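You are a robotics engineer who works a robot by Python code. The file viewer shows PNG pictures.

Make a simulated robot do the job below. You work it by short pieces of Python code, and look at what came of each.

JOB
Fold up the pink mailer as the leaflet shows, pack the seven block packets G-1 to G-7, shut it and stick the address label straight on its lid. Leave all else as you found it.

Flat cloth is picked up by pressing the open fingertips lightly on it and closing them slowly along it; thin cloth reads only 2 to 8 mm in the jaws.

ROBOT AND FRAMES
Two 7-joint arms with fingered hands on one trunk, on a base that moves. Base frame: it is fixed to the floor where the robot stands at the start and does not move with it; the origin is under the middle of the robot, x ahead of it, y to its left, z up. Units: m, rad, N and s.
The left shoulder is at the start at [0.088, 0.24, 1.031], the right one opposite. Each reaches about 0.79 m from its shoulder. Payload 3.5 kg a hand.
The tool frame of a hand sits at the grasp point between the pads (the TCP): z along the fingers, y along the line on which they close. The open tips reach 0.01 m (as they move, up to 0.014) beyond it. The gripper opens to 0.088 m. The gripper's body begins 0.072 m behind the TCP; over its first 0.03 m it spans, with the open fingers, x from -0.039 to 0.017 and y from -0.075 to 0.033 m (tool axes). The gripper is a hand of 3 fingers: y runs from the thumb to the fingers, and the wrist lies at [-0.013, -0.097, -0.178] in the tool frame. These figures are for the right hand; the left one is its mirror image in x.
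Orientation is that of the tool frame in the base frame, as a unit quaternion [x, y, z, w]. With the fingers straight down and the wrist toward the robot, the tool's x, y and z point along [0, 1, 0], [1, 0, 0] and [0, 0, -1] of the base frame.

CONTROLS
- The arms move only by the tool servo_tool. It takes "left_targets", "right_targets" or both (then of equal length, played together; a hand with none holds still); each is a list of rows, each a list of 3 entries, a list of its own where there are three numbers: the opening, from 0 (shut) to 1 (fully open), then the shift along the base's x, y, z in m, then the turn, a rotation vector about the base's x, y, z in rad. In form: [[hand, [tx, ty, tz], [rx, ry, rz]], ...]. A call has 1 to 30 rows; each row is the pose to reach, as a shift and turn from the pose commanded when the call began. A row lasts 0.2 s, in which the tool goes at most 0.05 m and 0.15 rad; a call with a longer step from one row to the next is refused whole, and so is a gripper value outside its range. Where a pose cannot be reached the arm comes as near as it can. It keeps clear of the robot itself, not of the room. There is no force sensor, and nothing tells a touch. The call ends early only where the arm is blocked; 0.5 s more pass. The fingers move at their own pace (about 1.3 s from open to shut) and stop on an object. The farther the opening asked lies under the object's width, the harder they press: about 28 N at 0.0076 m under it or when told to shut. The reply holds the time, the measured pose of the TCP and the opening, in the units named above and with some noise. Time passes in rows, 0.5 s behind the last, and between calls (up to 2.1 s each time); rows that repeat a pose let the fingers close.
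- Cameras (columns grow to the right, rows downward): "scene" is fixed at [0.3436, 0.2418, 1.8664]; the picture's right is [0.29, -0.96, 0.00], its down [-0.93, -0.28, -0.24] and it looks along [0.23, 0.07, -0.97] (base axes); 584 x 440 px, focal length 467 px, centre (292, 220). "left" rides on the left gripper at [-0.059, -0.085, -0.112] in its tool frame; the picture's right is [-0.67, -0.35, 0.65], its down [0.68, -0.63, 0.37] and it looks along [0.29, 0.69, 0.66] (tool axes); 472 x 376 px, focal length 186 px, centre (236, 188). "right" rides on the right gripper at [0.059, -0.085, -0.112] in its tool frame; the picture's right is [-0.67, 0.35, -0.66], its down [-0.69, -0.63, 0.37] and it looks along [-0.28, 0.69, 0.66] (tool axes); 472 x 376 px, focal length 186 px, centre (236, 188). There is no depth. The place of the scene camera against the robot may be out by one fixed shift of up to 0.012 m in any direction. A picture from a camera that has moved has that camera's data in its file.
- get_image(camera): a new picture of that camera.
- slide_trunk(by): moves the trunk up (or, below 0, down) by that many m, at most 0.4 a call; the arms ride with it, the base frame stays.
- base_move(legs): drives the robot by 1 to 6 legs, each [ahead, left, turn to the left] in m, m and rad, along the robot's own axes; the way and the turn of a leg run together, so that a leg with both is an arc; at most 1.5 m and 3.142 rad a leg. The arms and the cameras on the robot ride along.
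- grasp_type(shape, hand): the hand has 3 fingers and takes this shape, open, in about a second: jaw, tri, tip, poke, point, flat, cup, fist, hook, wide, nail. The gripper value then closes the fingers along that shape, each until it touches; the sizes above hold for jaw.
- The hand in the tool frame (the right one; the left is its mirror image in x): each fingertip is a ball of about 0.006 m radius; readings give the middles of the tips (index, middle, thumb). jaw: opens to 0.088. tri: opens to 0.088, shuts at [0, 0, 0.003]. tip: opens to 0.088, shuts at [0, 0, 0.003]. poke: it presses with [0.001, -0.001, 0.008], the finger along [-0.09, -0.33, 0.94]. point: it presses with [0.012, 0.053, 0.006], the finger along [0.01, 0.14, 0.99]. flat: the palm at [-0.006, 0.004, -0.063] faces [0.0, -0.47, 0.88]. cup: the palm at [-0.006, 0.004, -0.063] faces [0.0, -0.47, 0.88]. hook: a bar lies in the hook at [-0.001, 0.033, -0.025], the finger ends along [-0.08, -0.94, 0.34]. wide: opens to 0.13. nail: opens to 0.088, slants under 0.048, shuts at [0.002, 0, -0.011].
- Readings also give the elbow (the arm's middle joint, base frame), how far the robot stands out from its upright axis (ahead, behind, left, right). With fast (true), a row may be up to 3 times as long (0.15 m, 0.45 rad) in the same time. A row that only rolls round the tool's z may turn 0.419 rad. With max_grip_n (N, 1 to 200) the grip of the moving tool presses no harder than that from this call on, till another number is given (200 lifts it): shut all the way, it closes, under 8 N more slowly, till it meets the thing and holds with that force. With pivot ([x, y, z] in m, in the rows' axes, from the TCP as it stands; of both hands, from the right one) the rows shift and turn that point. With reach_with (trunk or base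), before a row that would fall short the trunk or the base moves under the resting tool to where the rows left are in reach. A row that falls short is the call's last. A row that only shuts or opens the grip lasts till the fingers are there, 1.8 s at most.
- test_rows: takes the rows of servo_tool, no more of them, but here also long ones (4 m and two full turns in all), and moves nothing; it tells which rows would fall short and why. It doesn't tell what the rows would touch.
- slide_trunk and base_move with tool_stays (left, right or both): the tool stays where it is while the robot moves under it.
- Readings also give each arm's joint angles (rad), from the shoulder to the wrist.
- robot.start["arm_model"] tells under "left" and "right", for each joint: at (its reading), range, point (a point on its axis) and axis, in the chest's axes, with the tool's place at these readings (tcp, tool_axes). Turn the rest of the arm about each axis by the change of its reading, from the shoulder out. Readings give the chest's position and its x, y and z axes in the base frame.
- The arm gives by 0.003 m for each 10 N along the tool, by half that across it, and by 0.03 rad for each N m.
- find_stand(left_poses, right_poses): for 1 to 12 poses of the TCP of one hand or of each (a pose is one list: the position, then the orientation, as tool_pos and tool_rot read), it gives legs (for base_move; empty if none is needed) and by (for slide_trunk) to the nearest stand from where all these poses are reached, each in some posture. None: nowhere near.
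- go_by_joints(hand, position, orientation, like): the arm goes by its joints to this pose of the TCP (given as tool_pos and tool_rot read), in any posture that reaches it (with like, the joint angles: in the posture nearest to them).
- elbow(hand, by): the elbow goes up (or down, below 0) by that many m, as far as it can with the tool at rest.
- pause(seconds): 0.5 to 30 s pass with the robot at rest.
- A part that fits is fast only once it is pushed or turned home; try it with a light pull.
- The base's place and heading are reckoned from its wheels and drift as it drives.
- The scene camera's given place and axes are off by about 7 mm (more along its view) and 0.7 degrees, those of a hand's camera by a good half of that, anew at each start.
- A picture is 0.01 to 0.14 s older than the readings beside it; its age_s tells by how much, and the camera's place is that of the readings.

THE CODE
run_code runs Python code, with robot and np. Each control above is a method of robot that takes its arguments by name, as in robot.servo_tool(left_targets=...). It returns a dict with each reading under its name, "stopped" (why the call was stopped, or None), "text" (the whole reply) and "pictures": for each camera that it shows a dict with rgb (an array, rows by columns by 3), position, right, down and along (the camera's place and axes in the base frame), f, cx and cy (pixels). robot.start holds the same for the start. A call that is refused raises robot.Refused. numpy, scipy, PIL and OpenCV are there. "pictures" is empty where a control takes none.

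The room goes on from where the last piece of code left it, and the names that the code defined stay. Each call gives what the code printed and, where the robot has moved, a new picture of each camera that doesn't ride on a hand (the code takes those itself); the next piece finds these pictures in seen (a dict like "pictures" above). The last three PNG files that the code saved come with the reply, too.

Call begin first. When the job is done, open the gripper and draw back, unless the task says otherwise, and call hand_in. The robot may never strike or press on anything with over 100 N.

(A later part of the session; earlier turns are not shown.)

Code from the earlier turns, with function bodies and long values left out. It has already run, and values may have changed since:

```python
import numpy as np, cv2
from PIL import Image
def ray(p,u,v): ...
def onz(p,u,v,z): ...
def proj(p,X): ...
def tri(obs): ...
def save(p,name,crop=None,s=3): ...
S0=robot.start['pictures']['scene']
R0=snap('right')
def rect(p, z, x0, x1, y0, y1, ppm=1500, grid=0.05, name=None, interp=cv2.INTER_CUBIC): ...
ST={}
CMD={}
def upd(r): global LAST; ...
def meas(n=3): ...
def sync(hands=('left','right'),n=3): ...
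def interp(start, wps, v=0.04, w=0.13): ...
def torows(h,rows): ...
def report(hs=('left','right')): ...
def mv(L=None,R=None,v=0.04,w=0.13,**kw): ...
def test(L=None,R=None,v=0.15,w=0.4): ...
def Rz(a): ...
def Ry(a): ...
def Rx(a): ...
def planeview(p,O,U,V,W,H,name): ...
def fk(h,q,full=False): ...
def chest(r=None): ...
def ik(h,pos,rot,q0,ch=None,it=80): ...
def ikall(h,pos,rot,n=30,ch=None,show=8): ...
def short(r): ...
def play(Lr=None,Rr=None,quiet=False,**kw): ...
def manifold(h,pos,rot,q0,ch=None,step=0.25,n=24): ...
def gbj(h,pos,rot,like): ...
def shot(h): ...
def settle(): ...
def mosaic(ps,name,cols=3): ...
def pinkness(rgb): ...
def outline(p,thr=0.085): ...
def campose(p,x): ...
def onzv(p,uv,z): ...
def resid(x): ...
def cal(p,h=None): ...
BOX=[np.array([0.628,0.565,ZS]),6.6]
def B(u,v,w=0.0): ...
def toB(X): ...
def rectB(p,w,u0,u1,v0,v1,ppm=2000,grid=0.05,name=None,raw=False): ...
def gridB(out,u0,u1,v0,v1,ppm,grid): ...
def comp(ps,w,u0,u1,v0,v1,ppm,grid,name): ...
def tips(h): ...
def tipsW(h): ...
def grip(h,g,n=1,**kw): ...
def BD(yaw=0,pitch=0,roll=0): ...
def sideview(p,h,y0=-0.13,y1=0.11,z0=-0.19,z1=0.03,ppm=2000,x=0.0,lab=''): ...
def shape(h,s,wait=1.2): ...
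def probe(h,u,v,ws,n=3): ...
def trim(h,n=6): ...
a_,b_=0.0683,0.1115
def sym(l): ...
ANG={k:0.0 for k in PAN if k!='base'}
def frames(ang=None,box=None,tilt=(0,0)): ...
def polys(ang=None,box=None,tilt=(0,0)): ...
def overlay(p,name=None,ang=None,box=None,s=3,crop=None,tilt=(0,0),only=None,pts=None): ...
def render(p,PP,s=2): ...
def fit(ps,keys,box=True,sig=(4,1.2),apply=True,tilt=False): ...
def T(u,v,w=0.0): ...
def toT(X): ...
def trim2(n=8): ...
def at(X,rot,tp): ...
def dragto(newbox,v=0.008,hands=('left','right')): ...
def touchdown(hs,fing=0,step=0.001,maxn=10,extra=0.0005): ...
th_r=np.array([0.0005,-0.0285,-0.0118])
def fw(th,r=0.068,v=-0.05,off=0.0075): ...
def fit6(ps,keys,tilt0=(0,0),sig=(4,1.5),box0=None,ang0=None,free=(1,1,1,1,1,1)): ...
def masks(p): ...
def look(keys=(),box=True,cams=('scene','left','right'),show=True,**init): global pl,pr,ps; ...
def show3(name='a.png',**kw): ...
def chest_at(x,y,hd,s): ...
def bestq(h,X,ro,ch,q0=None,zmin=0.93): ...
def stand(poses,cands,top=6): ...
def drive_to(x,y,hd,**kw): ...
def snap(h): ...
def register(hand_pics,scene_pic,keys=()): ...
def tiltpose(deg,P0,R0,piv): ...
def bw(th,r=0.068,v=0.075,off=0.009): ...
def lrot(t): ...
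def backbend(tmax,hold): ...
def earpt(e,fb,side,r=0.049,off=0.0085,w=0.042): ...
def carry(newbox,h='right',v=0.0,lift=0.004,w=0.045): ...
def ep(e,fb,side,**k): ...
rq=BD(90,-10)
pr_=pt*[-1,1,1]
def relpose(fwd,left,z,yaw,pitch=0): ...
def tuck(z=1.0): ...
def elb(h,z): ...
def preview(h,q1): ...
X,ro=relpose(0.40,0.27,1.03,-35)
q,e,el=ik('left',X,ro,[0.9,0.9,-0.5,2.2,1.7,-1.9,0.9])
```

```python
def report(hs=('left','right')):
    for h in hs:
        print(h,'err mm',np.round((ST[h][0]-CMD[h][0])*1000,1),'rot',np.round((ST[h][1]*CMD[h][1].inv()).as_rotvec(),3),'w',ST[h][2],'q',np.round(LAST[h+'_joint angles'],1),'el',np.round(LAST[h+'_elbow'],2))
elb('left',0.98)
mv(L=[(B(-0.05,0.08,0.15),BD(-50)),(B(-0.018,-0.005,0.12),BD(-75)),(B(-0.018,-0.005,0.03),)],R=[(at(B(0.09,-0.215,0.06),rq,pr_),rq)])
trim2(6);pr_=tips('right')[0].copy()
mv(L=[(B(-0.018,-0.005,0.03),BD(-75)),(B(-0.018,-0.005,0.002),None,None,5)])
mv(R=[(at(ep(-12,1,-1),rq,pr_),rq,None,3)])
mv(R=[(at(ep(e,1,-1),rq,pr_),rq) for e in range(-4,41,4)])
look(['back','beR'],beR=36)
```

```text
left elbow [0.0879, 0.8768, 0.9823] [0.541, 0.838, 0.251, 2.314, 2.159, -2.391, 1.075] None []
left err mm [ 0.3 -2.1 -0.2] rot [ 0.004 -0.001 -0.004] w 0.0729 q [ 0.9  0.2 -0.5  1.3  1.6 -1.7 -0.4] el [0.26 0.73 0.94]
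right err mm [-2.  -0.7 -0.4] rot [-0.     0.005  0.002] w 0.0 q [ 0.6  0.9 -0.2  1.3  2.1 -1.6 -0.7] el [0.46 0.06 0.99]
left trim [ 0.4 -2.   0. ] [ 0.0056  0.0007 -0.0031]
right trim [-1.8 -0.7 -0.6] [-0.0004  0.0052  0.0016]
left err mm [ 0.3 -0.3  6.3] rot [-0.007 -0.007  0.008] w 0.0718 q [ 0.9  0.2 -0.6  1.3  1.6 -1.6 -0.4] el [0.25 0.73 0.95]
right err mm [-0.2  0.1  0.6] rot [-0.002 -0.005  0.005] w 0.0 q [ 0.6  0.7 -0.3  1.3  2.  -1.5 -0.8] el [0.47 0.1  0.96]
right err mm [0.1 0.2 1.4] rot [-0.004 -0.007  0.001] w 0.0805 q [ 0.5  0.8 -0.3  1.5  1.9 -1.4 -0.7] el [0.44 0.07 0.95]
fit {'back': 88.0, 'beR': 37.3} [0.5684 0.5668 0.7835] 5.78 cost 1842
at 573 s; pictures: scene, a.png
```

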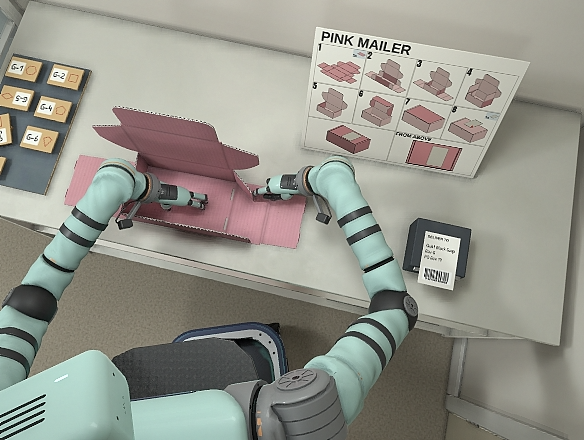

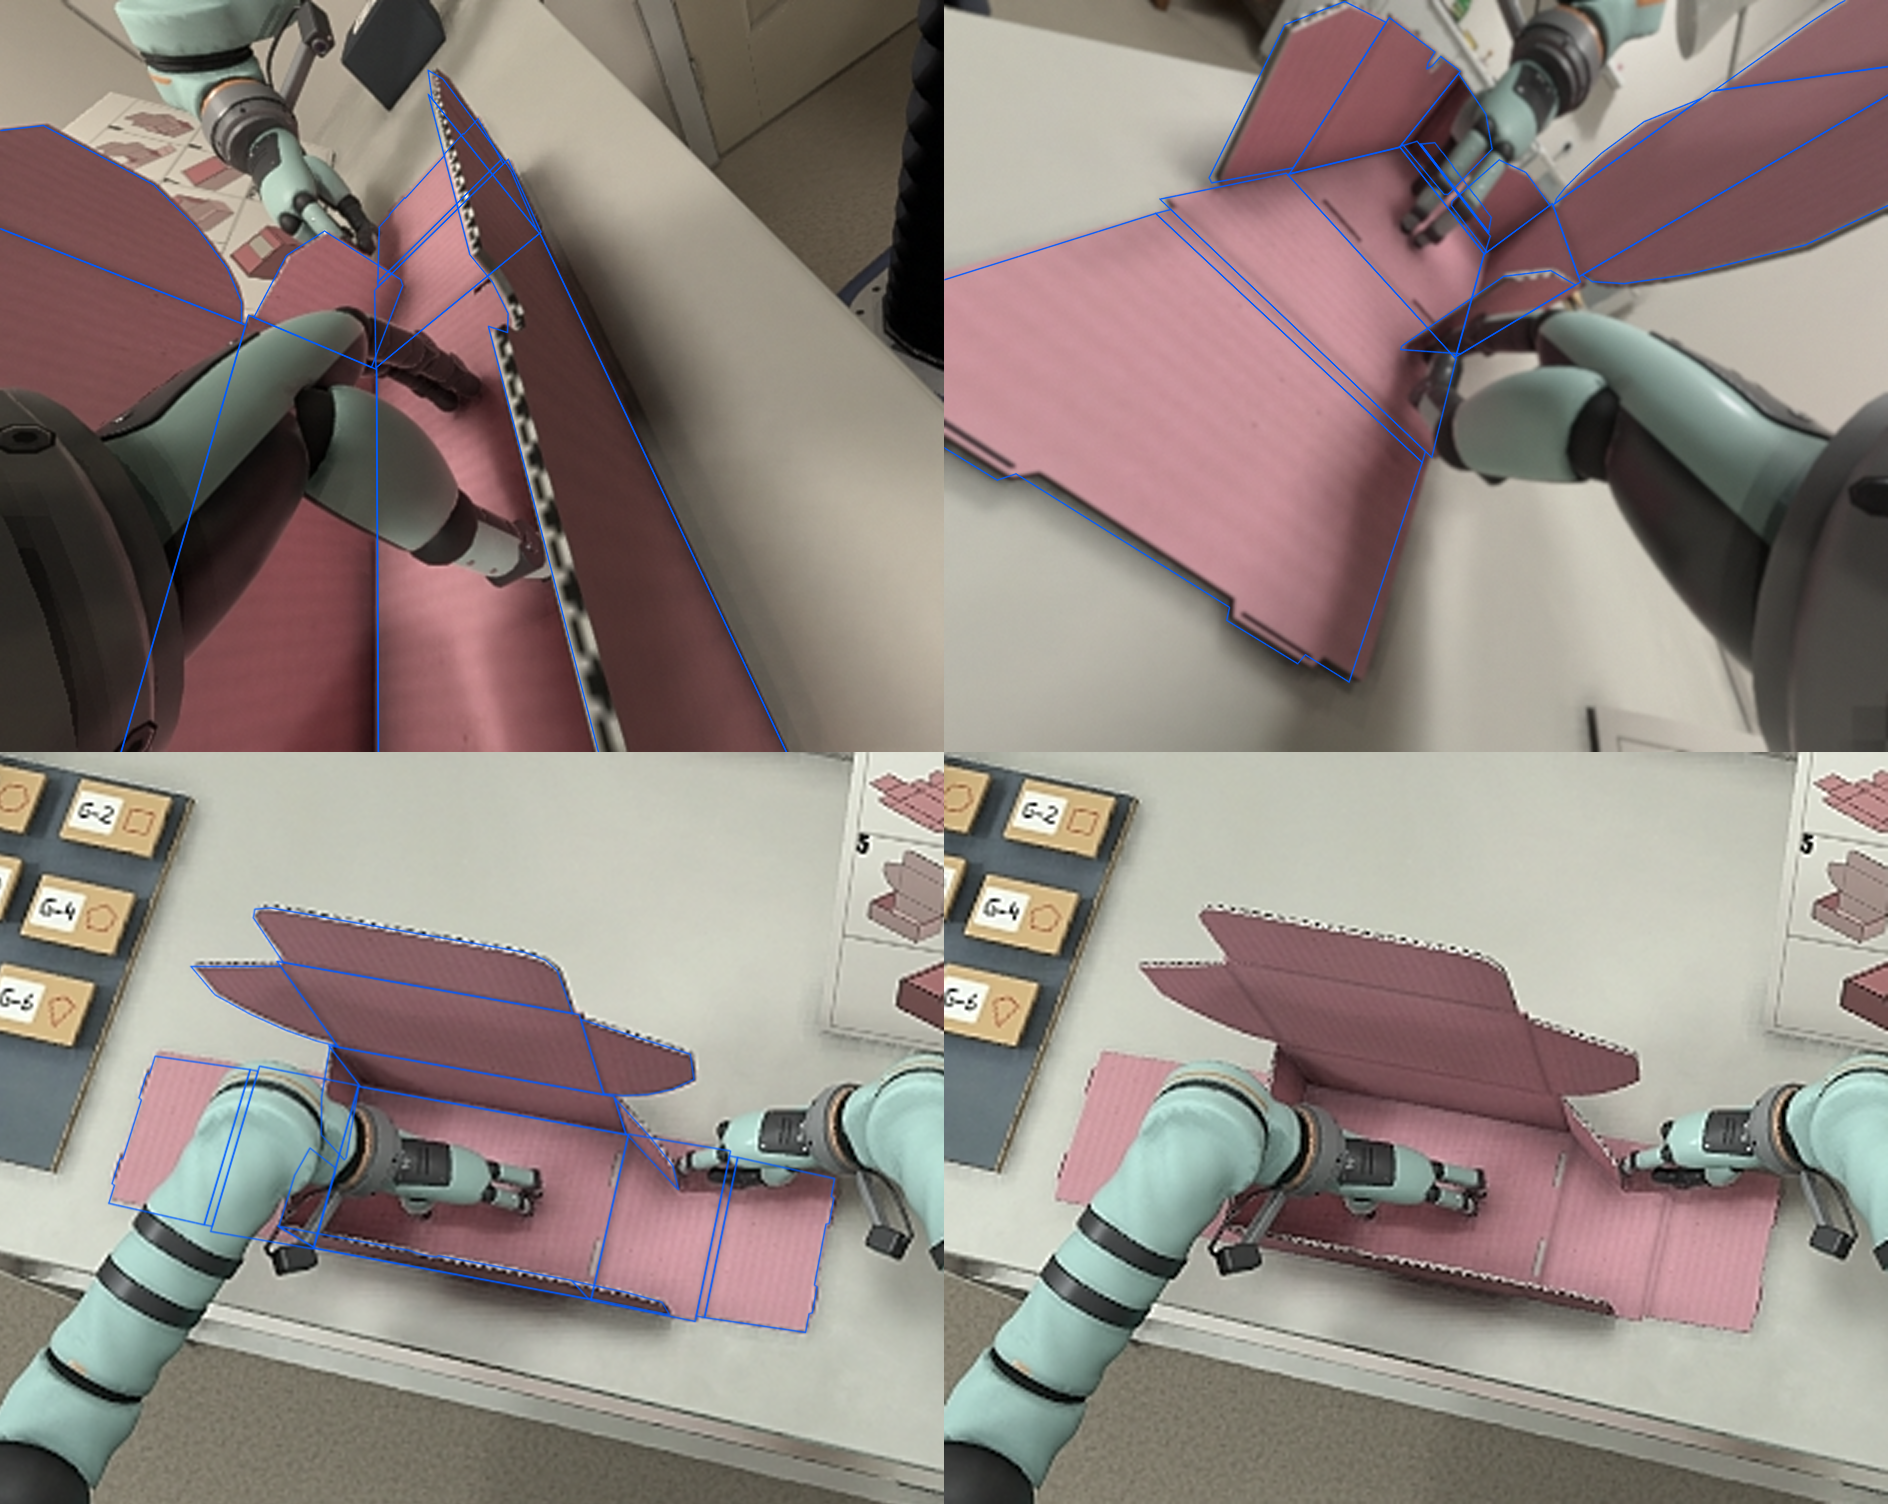

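```python
mv(R=[(at(ep(e,1,-1),rq,pr_),rq) for e in range(44,117,4)])
look(['back','beR'],beR=116,show=False,box=False)
upd(robot.pause(seconds=10))
mv(R=[(at(ep(e,1,-1),rq,pr_),rq) for e in range(110,69,-6)]+[(at(B(0.02,-0.17,0.03),rq,pr_),rq)],quiet=True)
look(['back','beR'],beR=90,show=False)
mv(R=[(at(B(0.0,-0.215,0.04),rq,pr_),rq),(at(B(-0.09,-0.215,0.04),rq,pr_),rq),(at(ep(-12,-1,-1),rq,pr_),rq,None,3)])
mv(R=[(at(ep(e,-1,-1),rq,pr_),rq) for e in range(-4,41,4)])
look(['feR'],feR=36,show=False)
assert abs(ANG['feR']-40)<12
mv(R=[(at(ep(e,-1,-1),rq,pr_),rq) for e in range(44,117,4)])
upd(robot.pause(seconds=10.5))
mv(R=[(at(ep(e,-1,-1),rq,pr_),rq) for e in range(110,69,-6)]+[(at(B(-0.01,-0.17,0.05),rq,pr_),rq),(at(B(-0.01,-0.19,0.11),rq,pr_),rq)],quiet=True)
look(['back','beR','feR'],feR=90)
```

```text
right err mm [-1.5  0.   1.5] rot [-0.002 -0.007  0.005] w 0.0808 q [ 0.5  0.7 -0.4  1.6  1.7 -1.3 -0.5] el [0.44 0.09 0.93]
fit {'back': 86.1, 'beR': 116.8} [0.5684 0.5668 0.7835] 5.78 cost 2188
fit {'back': 85.8, 'beR': 91.4} [0.5687 0.5664 0.7835] 5.58 cost 1607
right err mm [0.2 0.6 1.5] rot [-0.004 -0.007  0.003] w 0.0 q [ 0.1  0.8 -0.3  2.   1.7 -1.3 -0.5] el [0.35 0.   0.93]
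right err mm [ 0.8  0.6 -0.3] rot [-0.002 -0.007  0.005] w 0.0 q [ 0.2  0.8 -0.3  1.9  1.8 -1.3 -0.5] el [0.38 0.03 0.93]
fit {'feR': 41.3} [0.5687 0.5654 0.7835] 5.69 cost 1754
right err mm [ 0.6  0.  -1.1] rot [-0.002 -0.005  0.003] w 0.0 q [ 0.4  0.7 -0.4  1.7  1.7 -1.3 -0.5] el [0.42 0.08 0.93]
fit {'back': 85.9, 'beR': 89.5, 'feR': 90.3} [0.569  0.5662 0.7835] 5.83 cost 1869
at 615 s; pictures: scene, a.png
```

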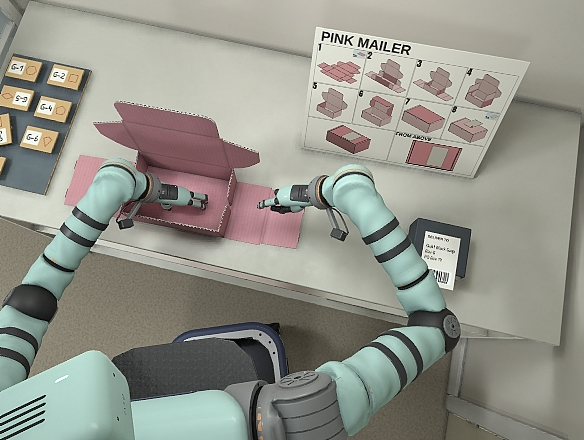

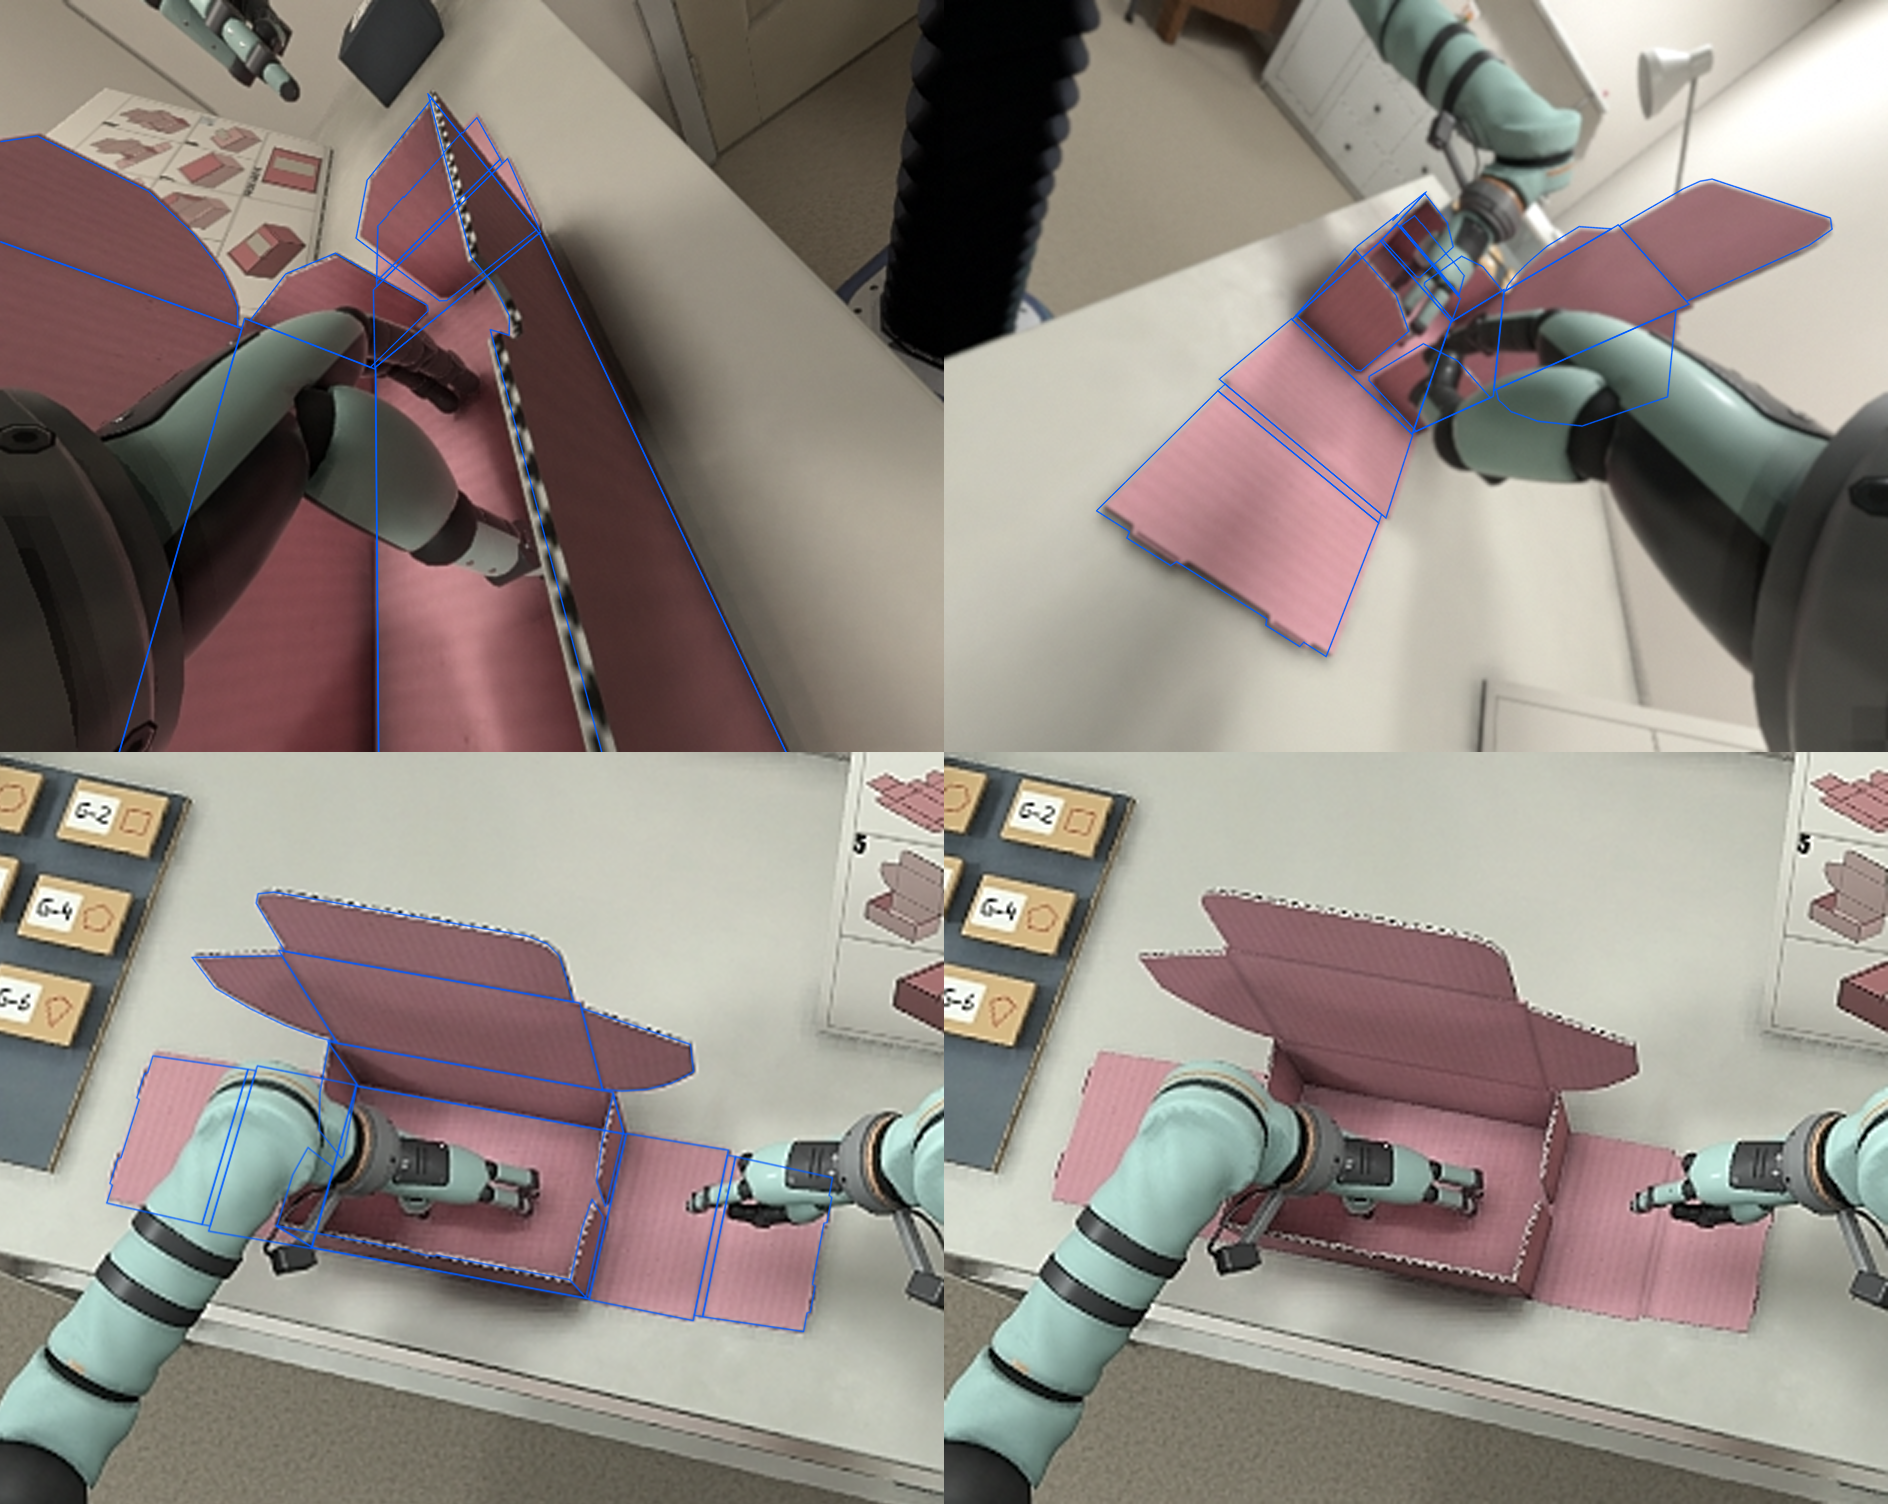

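```python
S0c=cal(S0,'scene');R0c=cal(R0,'right')
print('label TL',tri([(S0c,425,231),(R0c,603/2.5,368/2.5)]),'BL',tri([(S0c,418,283),(R0c,561/2.5,446/2.5)]))
elb('right',1.02)
mv(L=[(CMD['left'][0]+[0,0,0.02],None,None,3),(B(-0.018,0.0,0.11),),(B(-0.05,0.0,0.14),BD(-20),0.4)],quiet=True)
shape('right','nail');grip('right',0.5);settle();print(tips('right'))
uu=-a_-0.001+0.045*np.tan(np.radians(ANG['front']-90))
mv(L=[(B(uu,0,0.13),BD(0),0.4),(B(uu,0,0.04),None,None,5)])
grip('left',0,max_grip_n=15)
GL=(CMD['left'][0].copy(),CMD['left'][1])
rh=BD(85,-25)
mv(L=[(GL[0]+[0,0,0.04],None,None,6)],R=[(at(B(0.0,-0.305,0.07),rh,th_r),rh)])
settle();ps=snap('scene');pl=snap('left');pr=snap('right')
an,bx,ti=fit6([ps,pl,pr],[],(3,0),box0=[B(0,0,0.036),BOX[1]])
show3(ang=an,box=bx,tilt=ti);print(np.round(toB(polys(an,bx,ti)['inR']),3).tolist())
```

```text
label TL (array([0.63511439, 0.02606889, 0.86230502]), [array([-0.6, -0.2]), array([0.4, 0.3])]) BL (array([0.52210013, 0.01590307, 0.85866995]), [array([-1.2, -0.4]), array([1. , 0.8])])
right elbow [0.4319, -0.0066, 1.0109] [0.368, 1.073, -0.227, 1.904, 2.065, -1.342, -0.447] None []
[[ 0.0003  0.0281 -0.0114]
 [-0.0067 -0.0022 -0.0402]
 [ 0.0008 -0.0278 -0.0115]]
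left err mm [-0.7  1.1 -1. ] rot [-0.001 -0.007  0.004] w 0.0357 q [ 0.7  0.4 -0.9  2.   0.8 -1.8  1.5] el [0.21 0.77 0.92]
left err mm [-1.   2.7  0.1] rot [-0.001 -0.007  0.004] w 0.0 q [ 0.8  0.4 -0.8  2.   0.9 -2.   1.5] el [0.22 0.76 0.93]
right err mm [ 0.7  1.2 -0.5] rot [-0.001 -0.007 -0.004] w 0.0442 q [ 0.1  0.9 -0.   1.8  2.2 -1.3 -0.8] el [ 0.37 -0.02  0.97]
fit6 {} [0.5539 0.5654 0.8034] 5.19 [17.6  0. ] cost 2137
[[0.046, -0.201, -0.0], [0.042, -0.28, 0.001], [0.027, -0.28, 0.005], [0.026, -0.282, 0.006], [0.006, -0.282, 0.012], [0.006, -0.28, 0.012], [-0.042, -0.279, 0.027], [-0.043, -0.281, 0.028], [-0.063, -0.281, 0.034], [-0.064, -0.279, 0.034], [-0.078, -0.279, 0.039], [-0.08, -0.2, 0.04]]
at 631 s; pictures: scene, a.png
```

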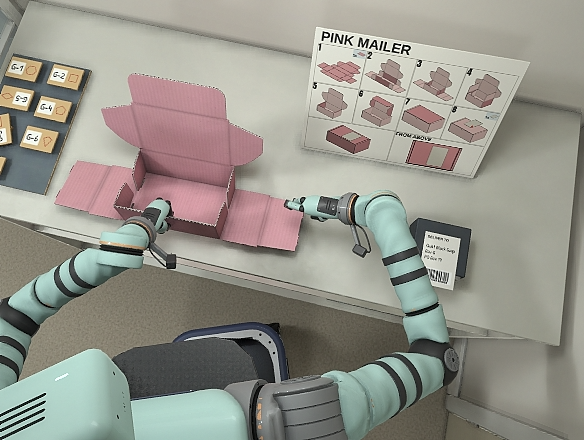

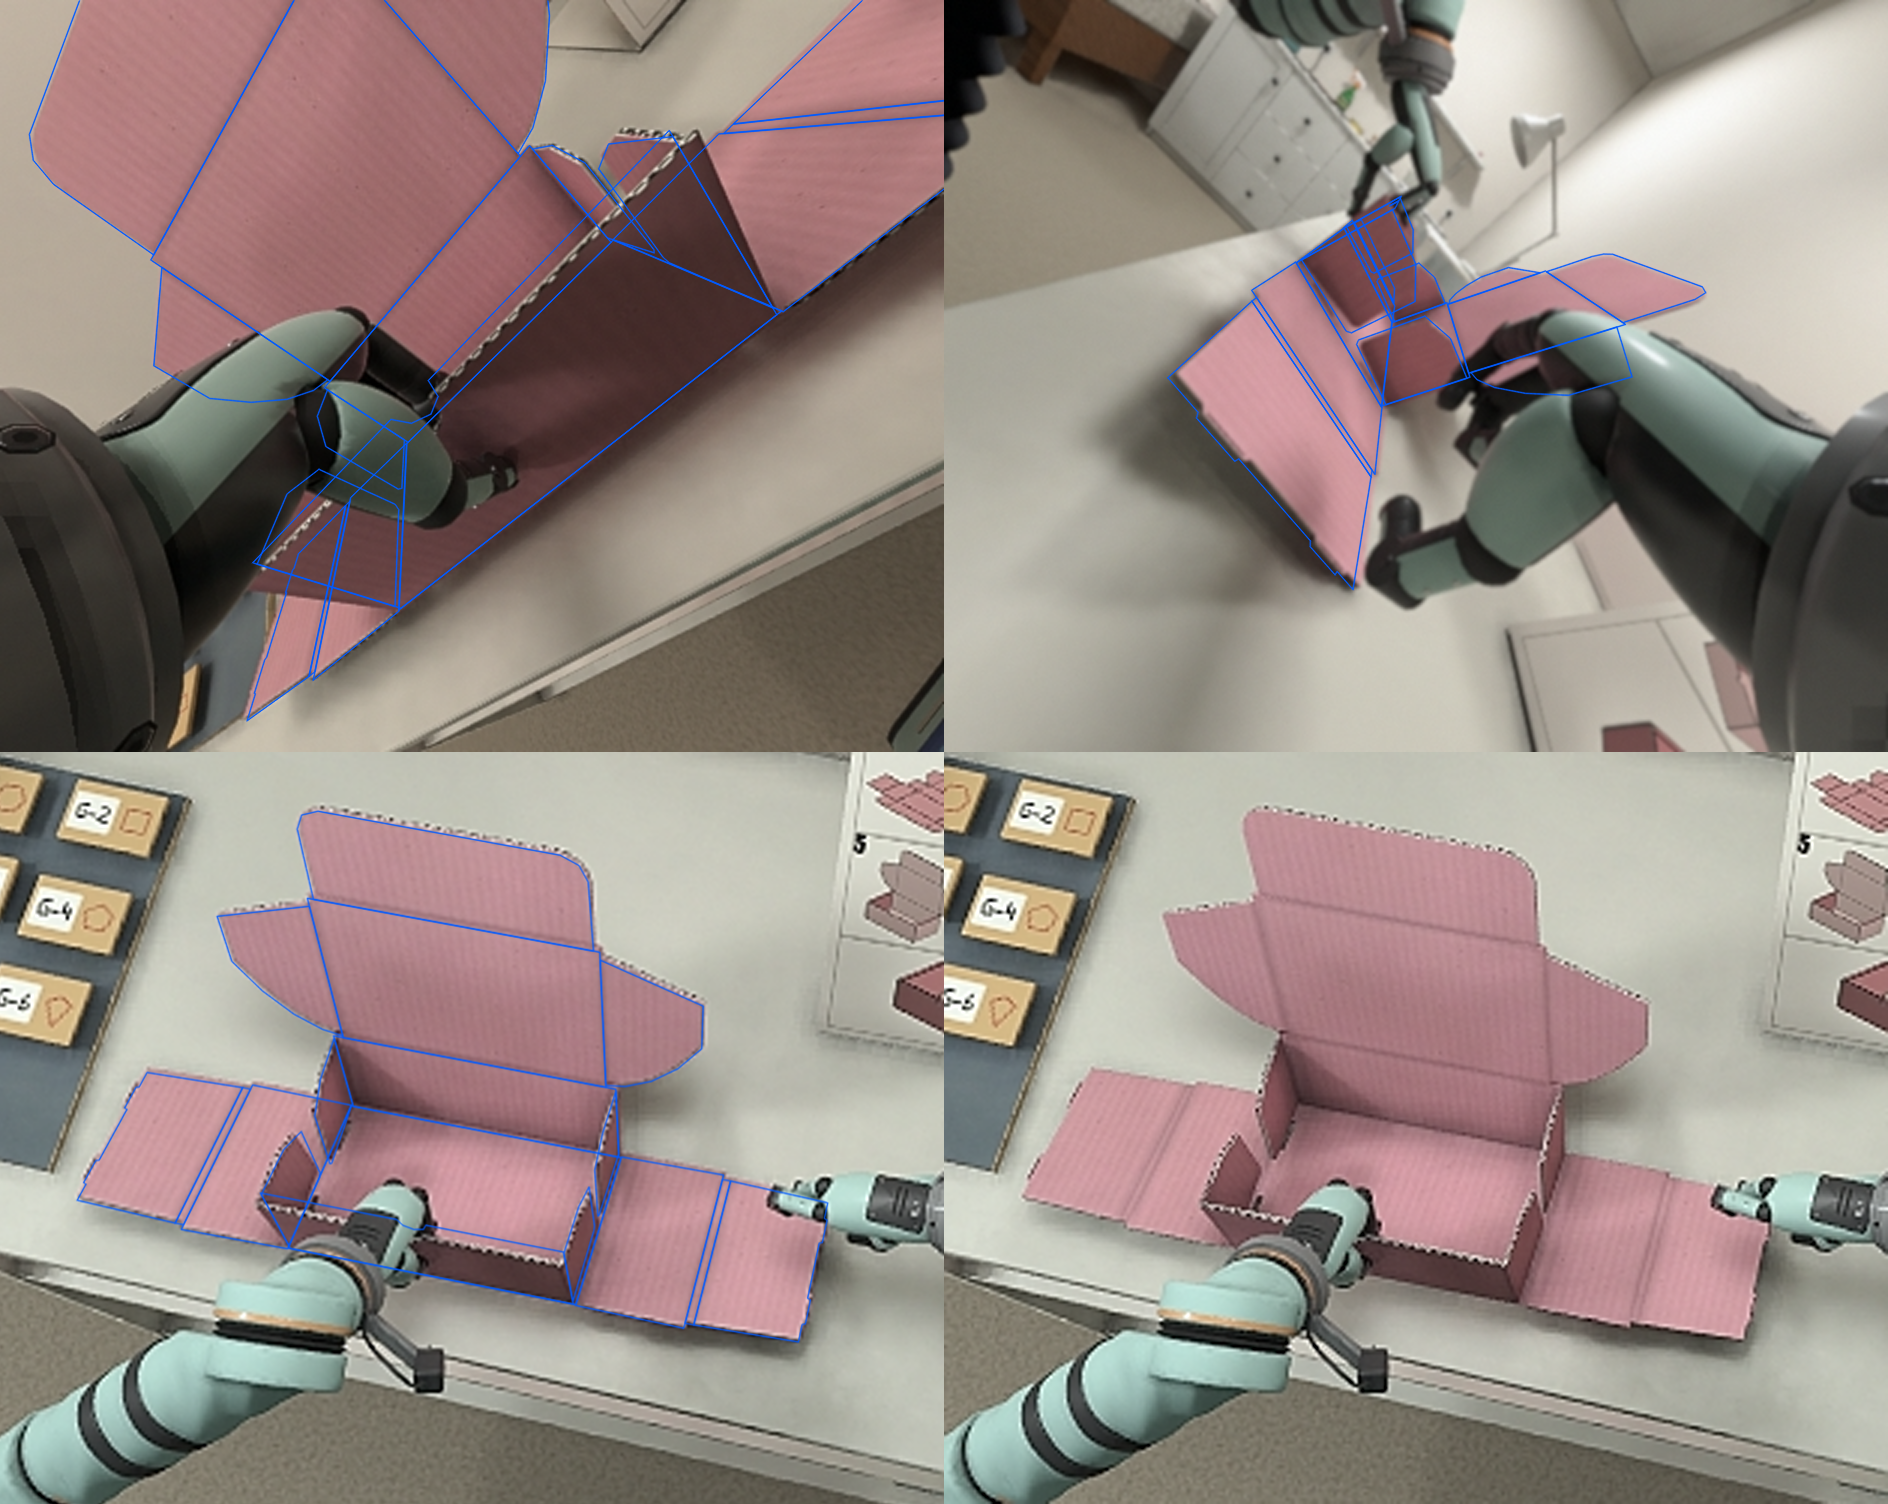

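```python
rh=BD(85,-28)
mv(R=[(at(B(-0.035,-0.305,0.04),rh,th_r),rh),(at(B(-0.035,-0.303,0.0125),rh,th_r),rh,None,3),(at(B(-0.035,-0.268,0.0125),rh,th_r),rh,None,4)])
settle();o1=cv2.resize(snap('right')['rgb'],None,fx=2,fy=2,interpolation=cv2.INTER_CUBIC)
mv(L=[(GL[0]+[0,0,0.002],None,None,8)])
grip('left',0.35,max_grip_n=200)
mv(L=[(CMD['left'][0]+[0,0,0.09],None,None,4)],quiet=True)
settle();ps=snap('scene');pl=snap('left');pr=snap('right')
an,bx,ti=fit6([ps,pl,pr],['outR'],(0,-2),box0=[B(-0.005,0,0.008),BOX[1]])
show3(ang=an,box=bx,tilt=ti);Image.fromarray(o1).save('b.png')
```

```text
right err mm [-0.4  0.8  0.3] rot [-0.002 -0.007 -0.002] w 0.0442 q [ 0.   0.8 -0.1  1.8  2.1 -1.2 -0.9] el [0.33 0.   0.93]
left err mm [-1.2  2.1 -0.9] rot [-0.001 -0.007  0.004] w 0.0 q [ 0.7  0.4 -0.9  2.   0.8 -1.8  1.5] el [0.2  0.76 0.93]
fit6 {'outR': 7.4} [0.5611 0.5658 0.785 ] 4.96 [ 1.3 -0.6] cost 1504
at 639 s; pictures: scene, a.png, b.png
```

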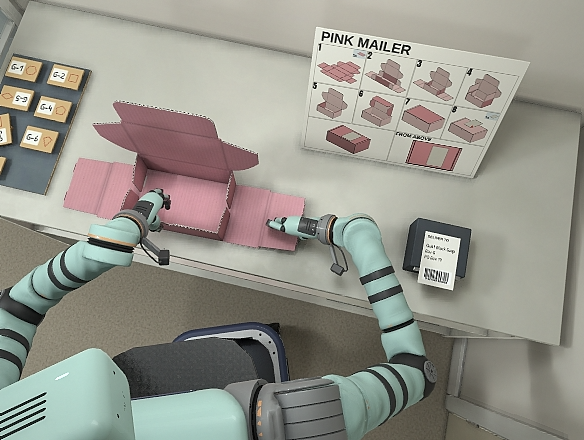

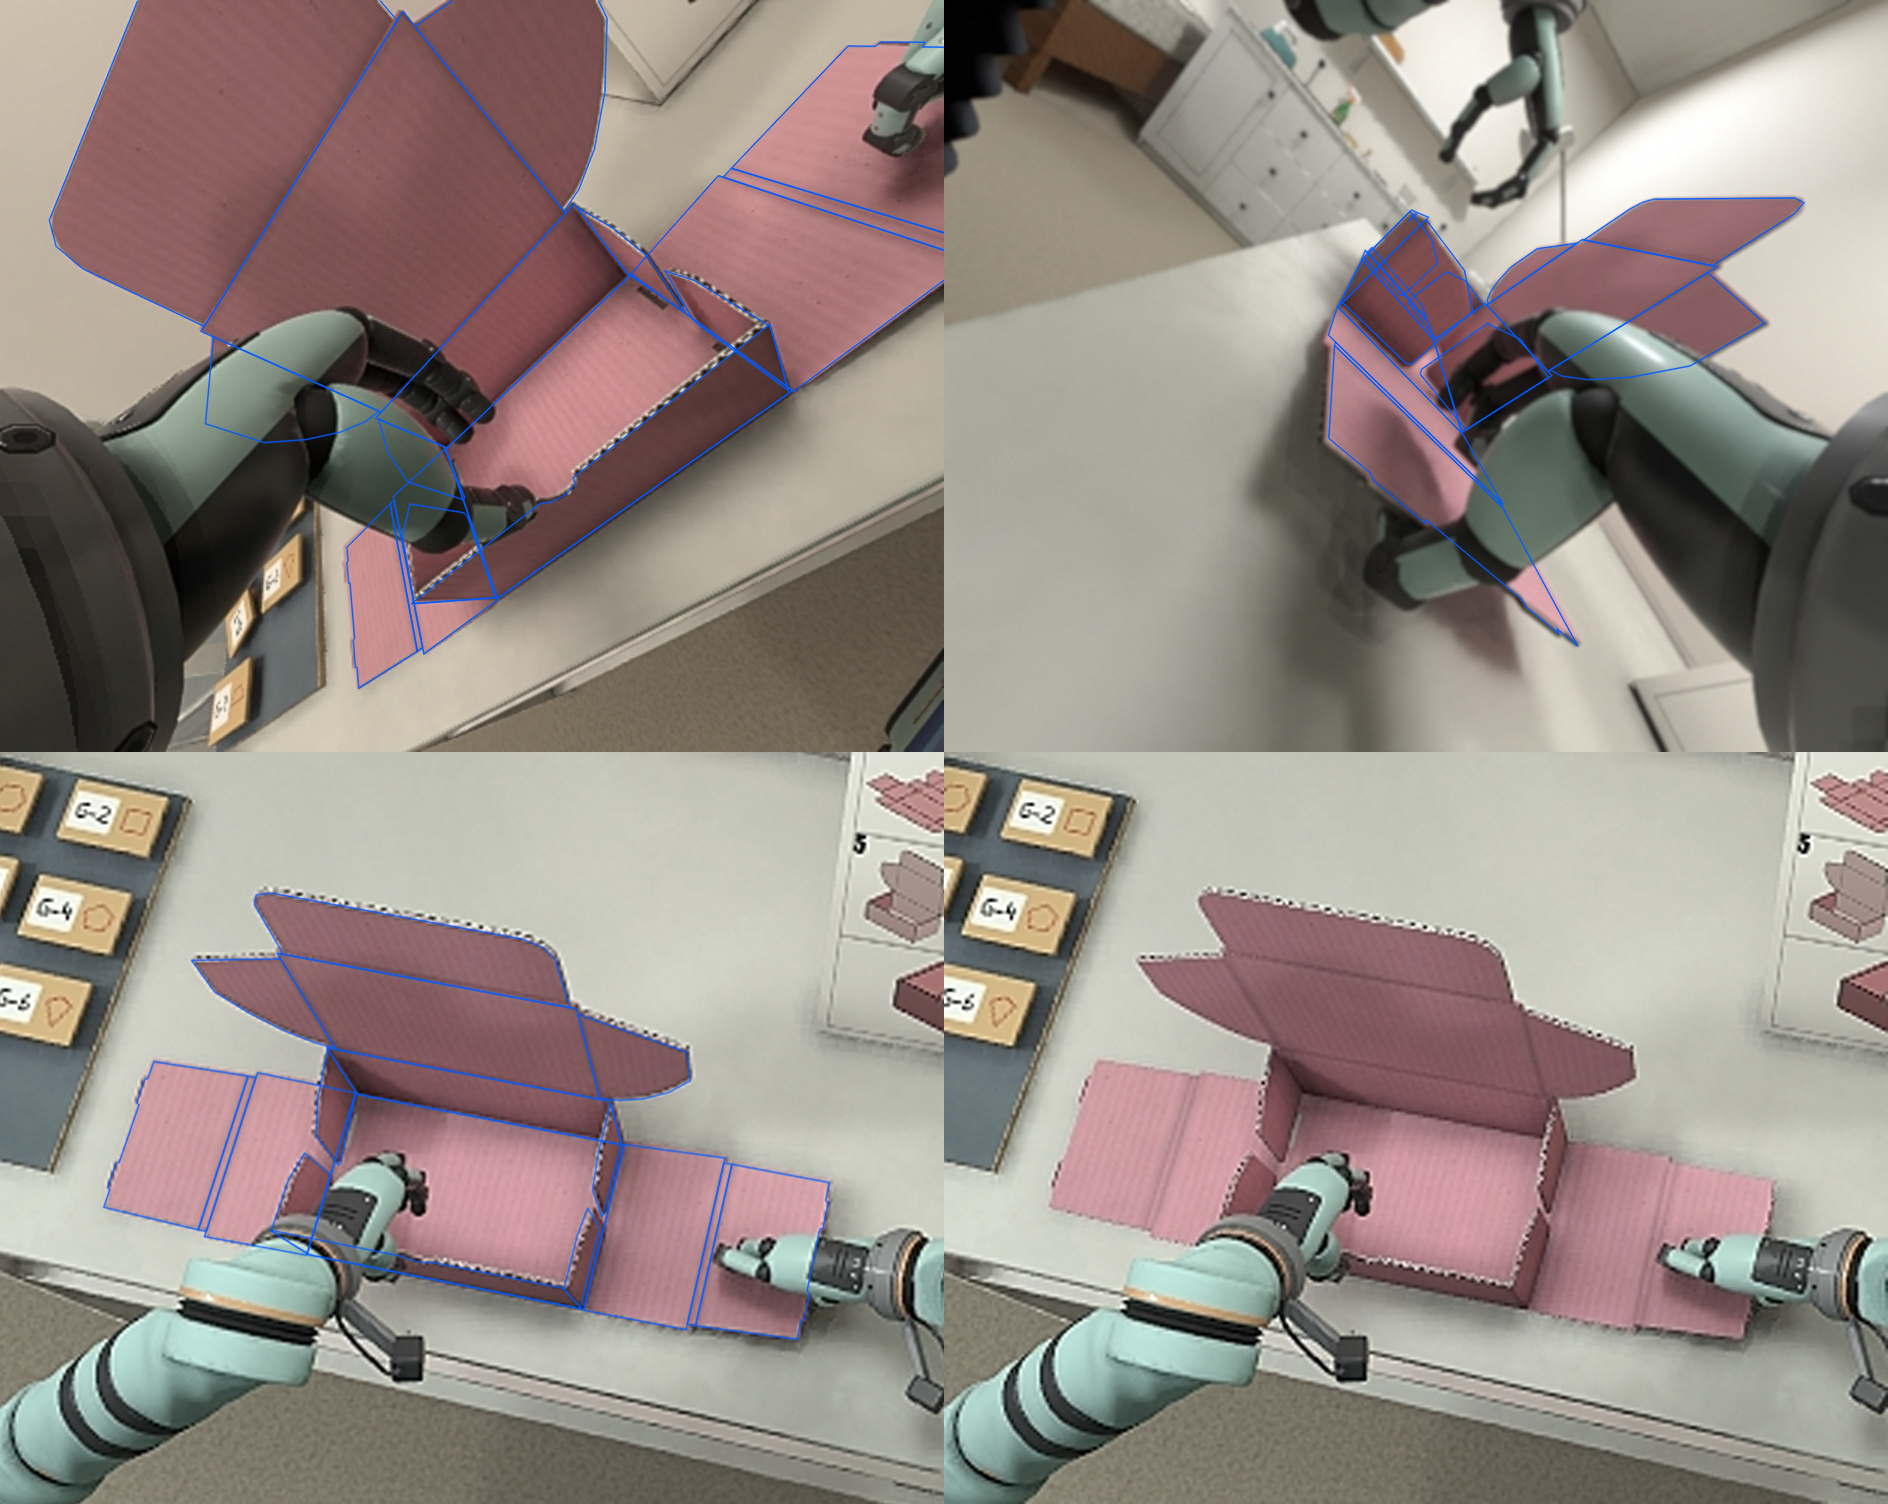

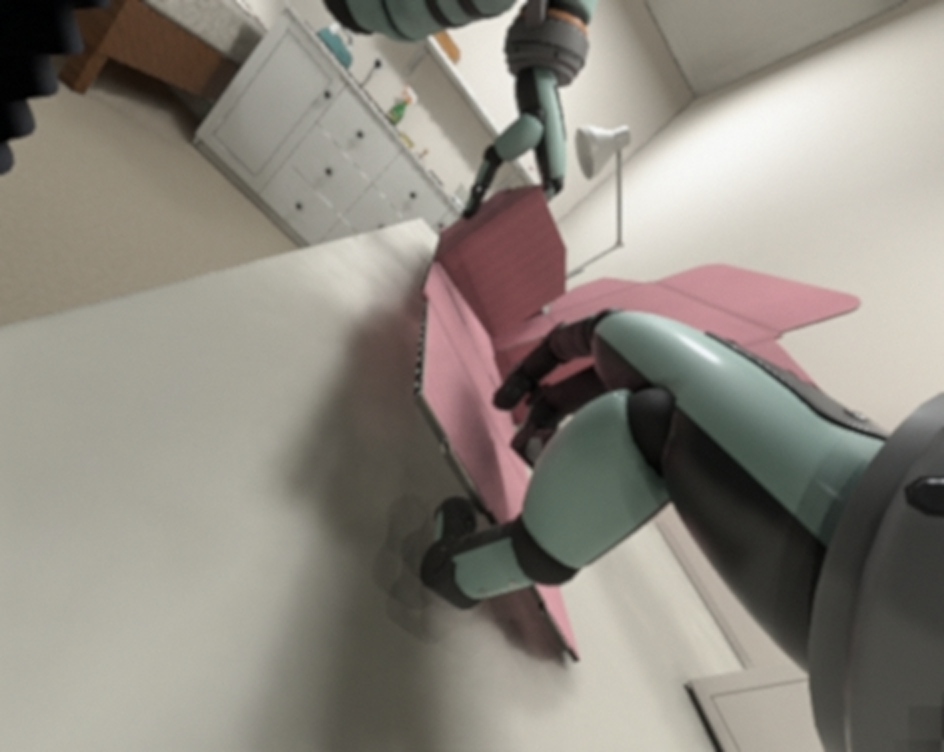

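```python
BOX[:]=[np.array([bx[0][0],bx[0][1],0.7835]),bx[1]]
mv(L=[(B(-0.018,0.04,0.13),BD(-75),0.7),(B(-0.015,0.04,0.03),),(B(-0.015,0.04,0.002),None,None,5)])
t0=toB(CMD['right'][0]+CMD['right'][1].apply(th_r));print(t0)
def wingpt(al,side,r,u=-0.02,off=0.008):
    t=np.radians(al);return B(u,side*(b_+r*np.cos(t)+off*np.sin(t)),r*np.sin(t)-off*np.cos(t))
def wr(al): return np.interp(al,[8,30,90],[0.157,0.153,0.149])
rh=BD(86,-28)
mv(R=[(at(wingpt(al,-1,wr(al),u=t0[0]),rh,th_r),rh) for al in range(9,52,3)])
look(['outR','spR'],outR=40,spR=10)
```

```text
left err mm [0.6 1.4 6.6] rot [-0.004 -0.003  0.001] w 0.0619 q [ 0.9  0.3 -0.6  1.3  1.7 -1.6 -0.5] el [0.24 0.76 0.95]
[-0.02295647 -0.26873435  0.0125    ]
right err mm [-0.2  0.9  0.2] rot [ 0.    -0.01  -0.003] w 0.0441 q [ 0.2  0.9 -0.1  2.   2.  -1.1 -0.5] el [ 0.38 -0.    0.96]
fit {'outR': 29.9, 'spR': 48.6} [0.5612 0.5645 0.7835] 5.93 cost 3088
at 648 s; pictures: scene, a.png
```

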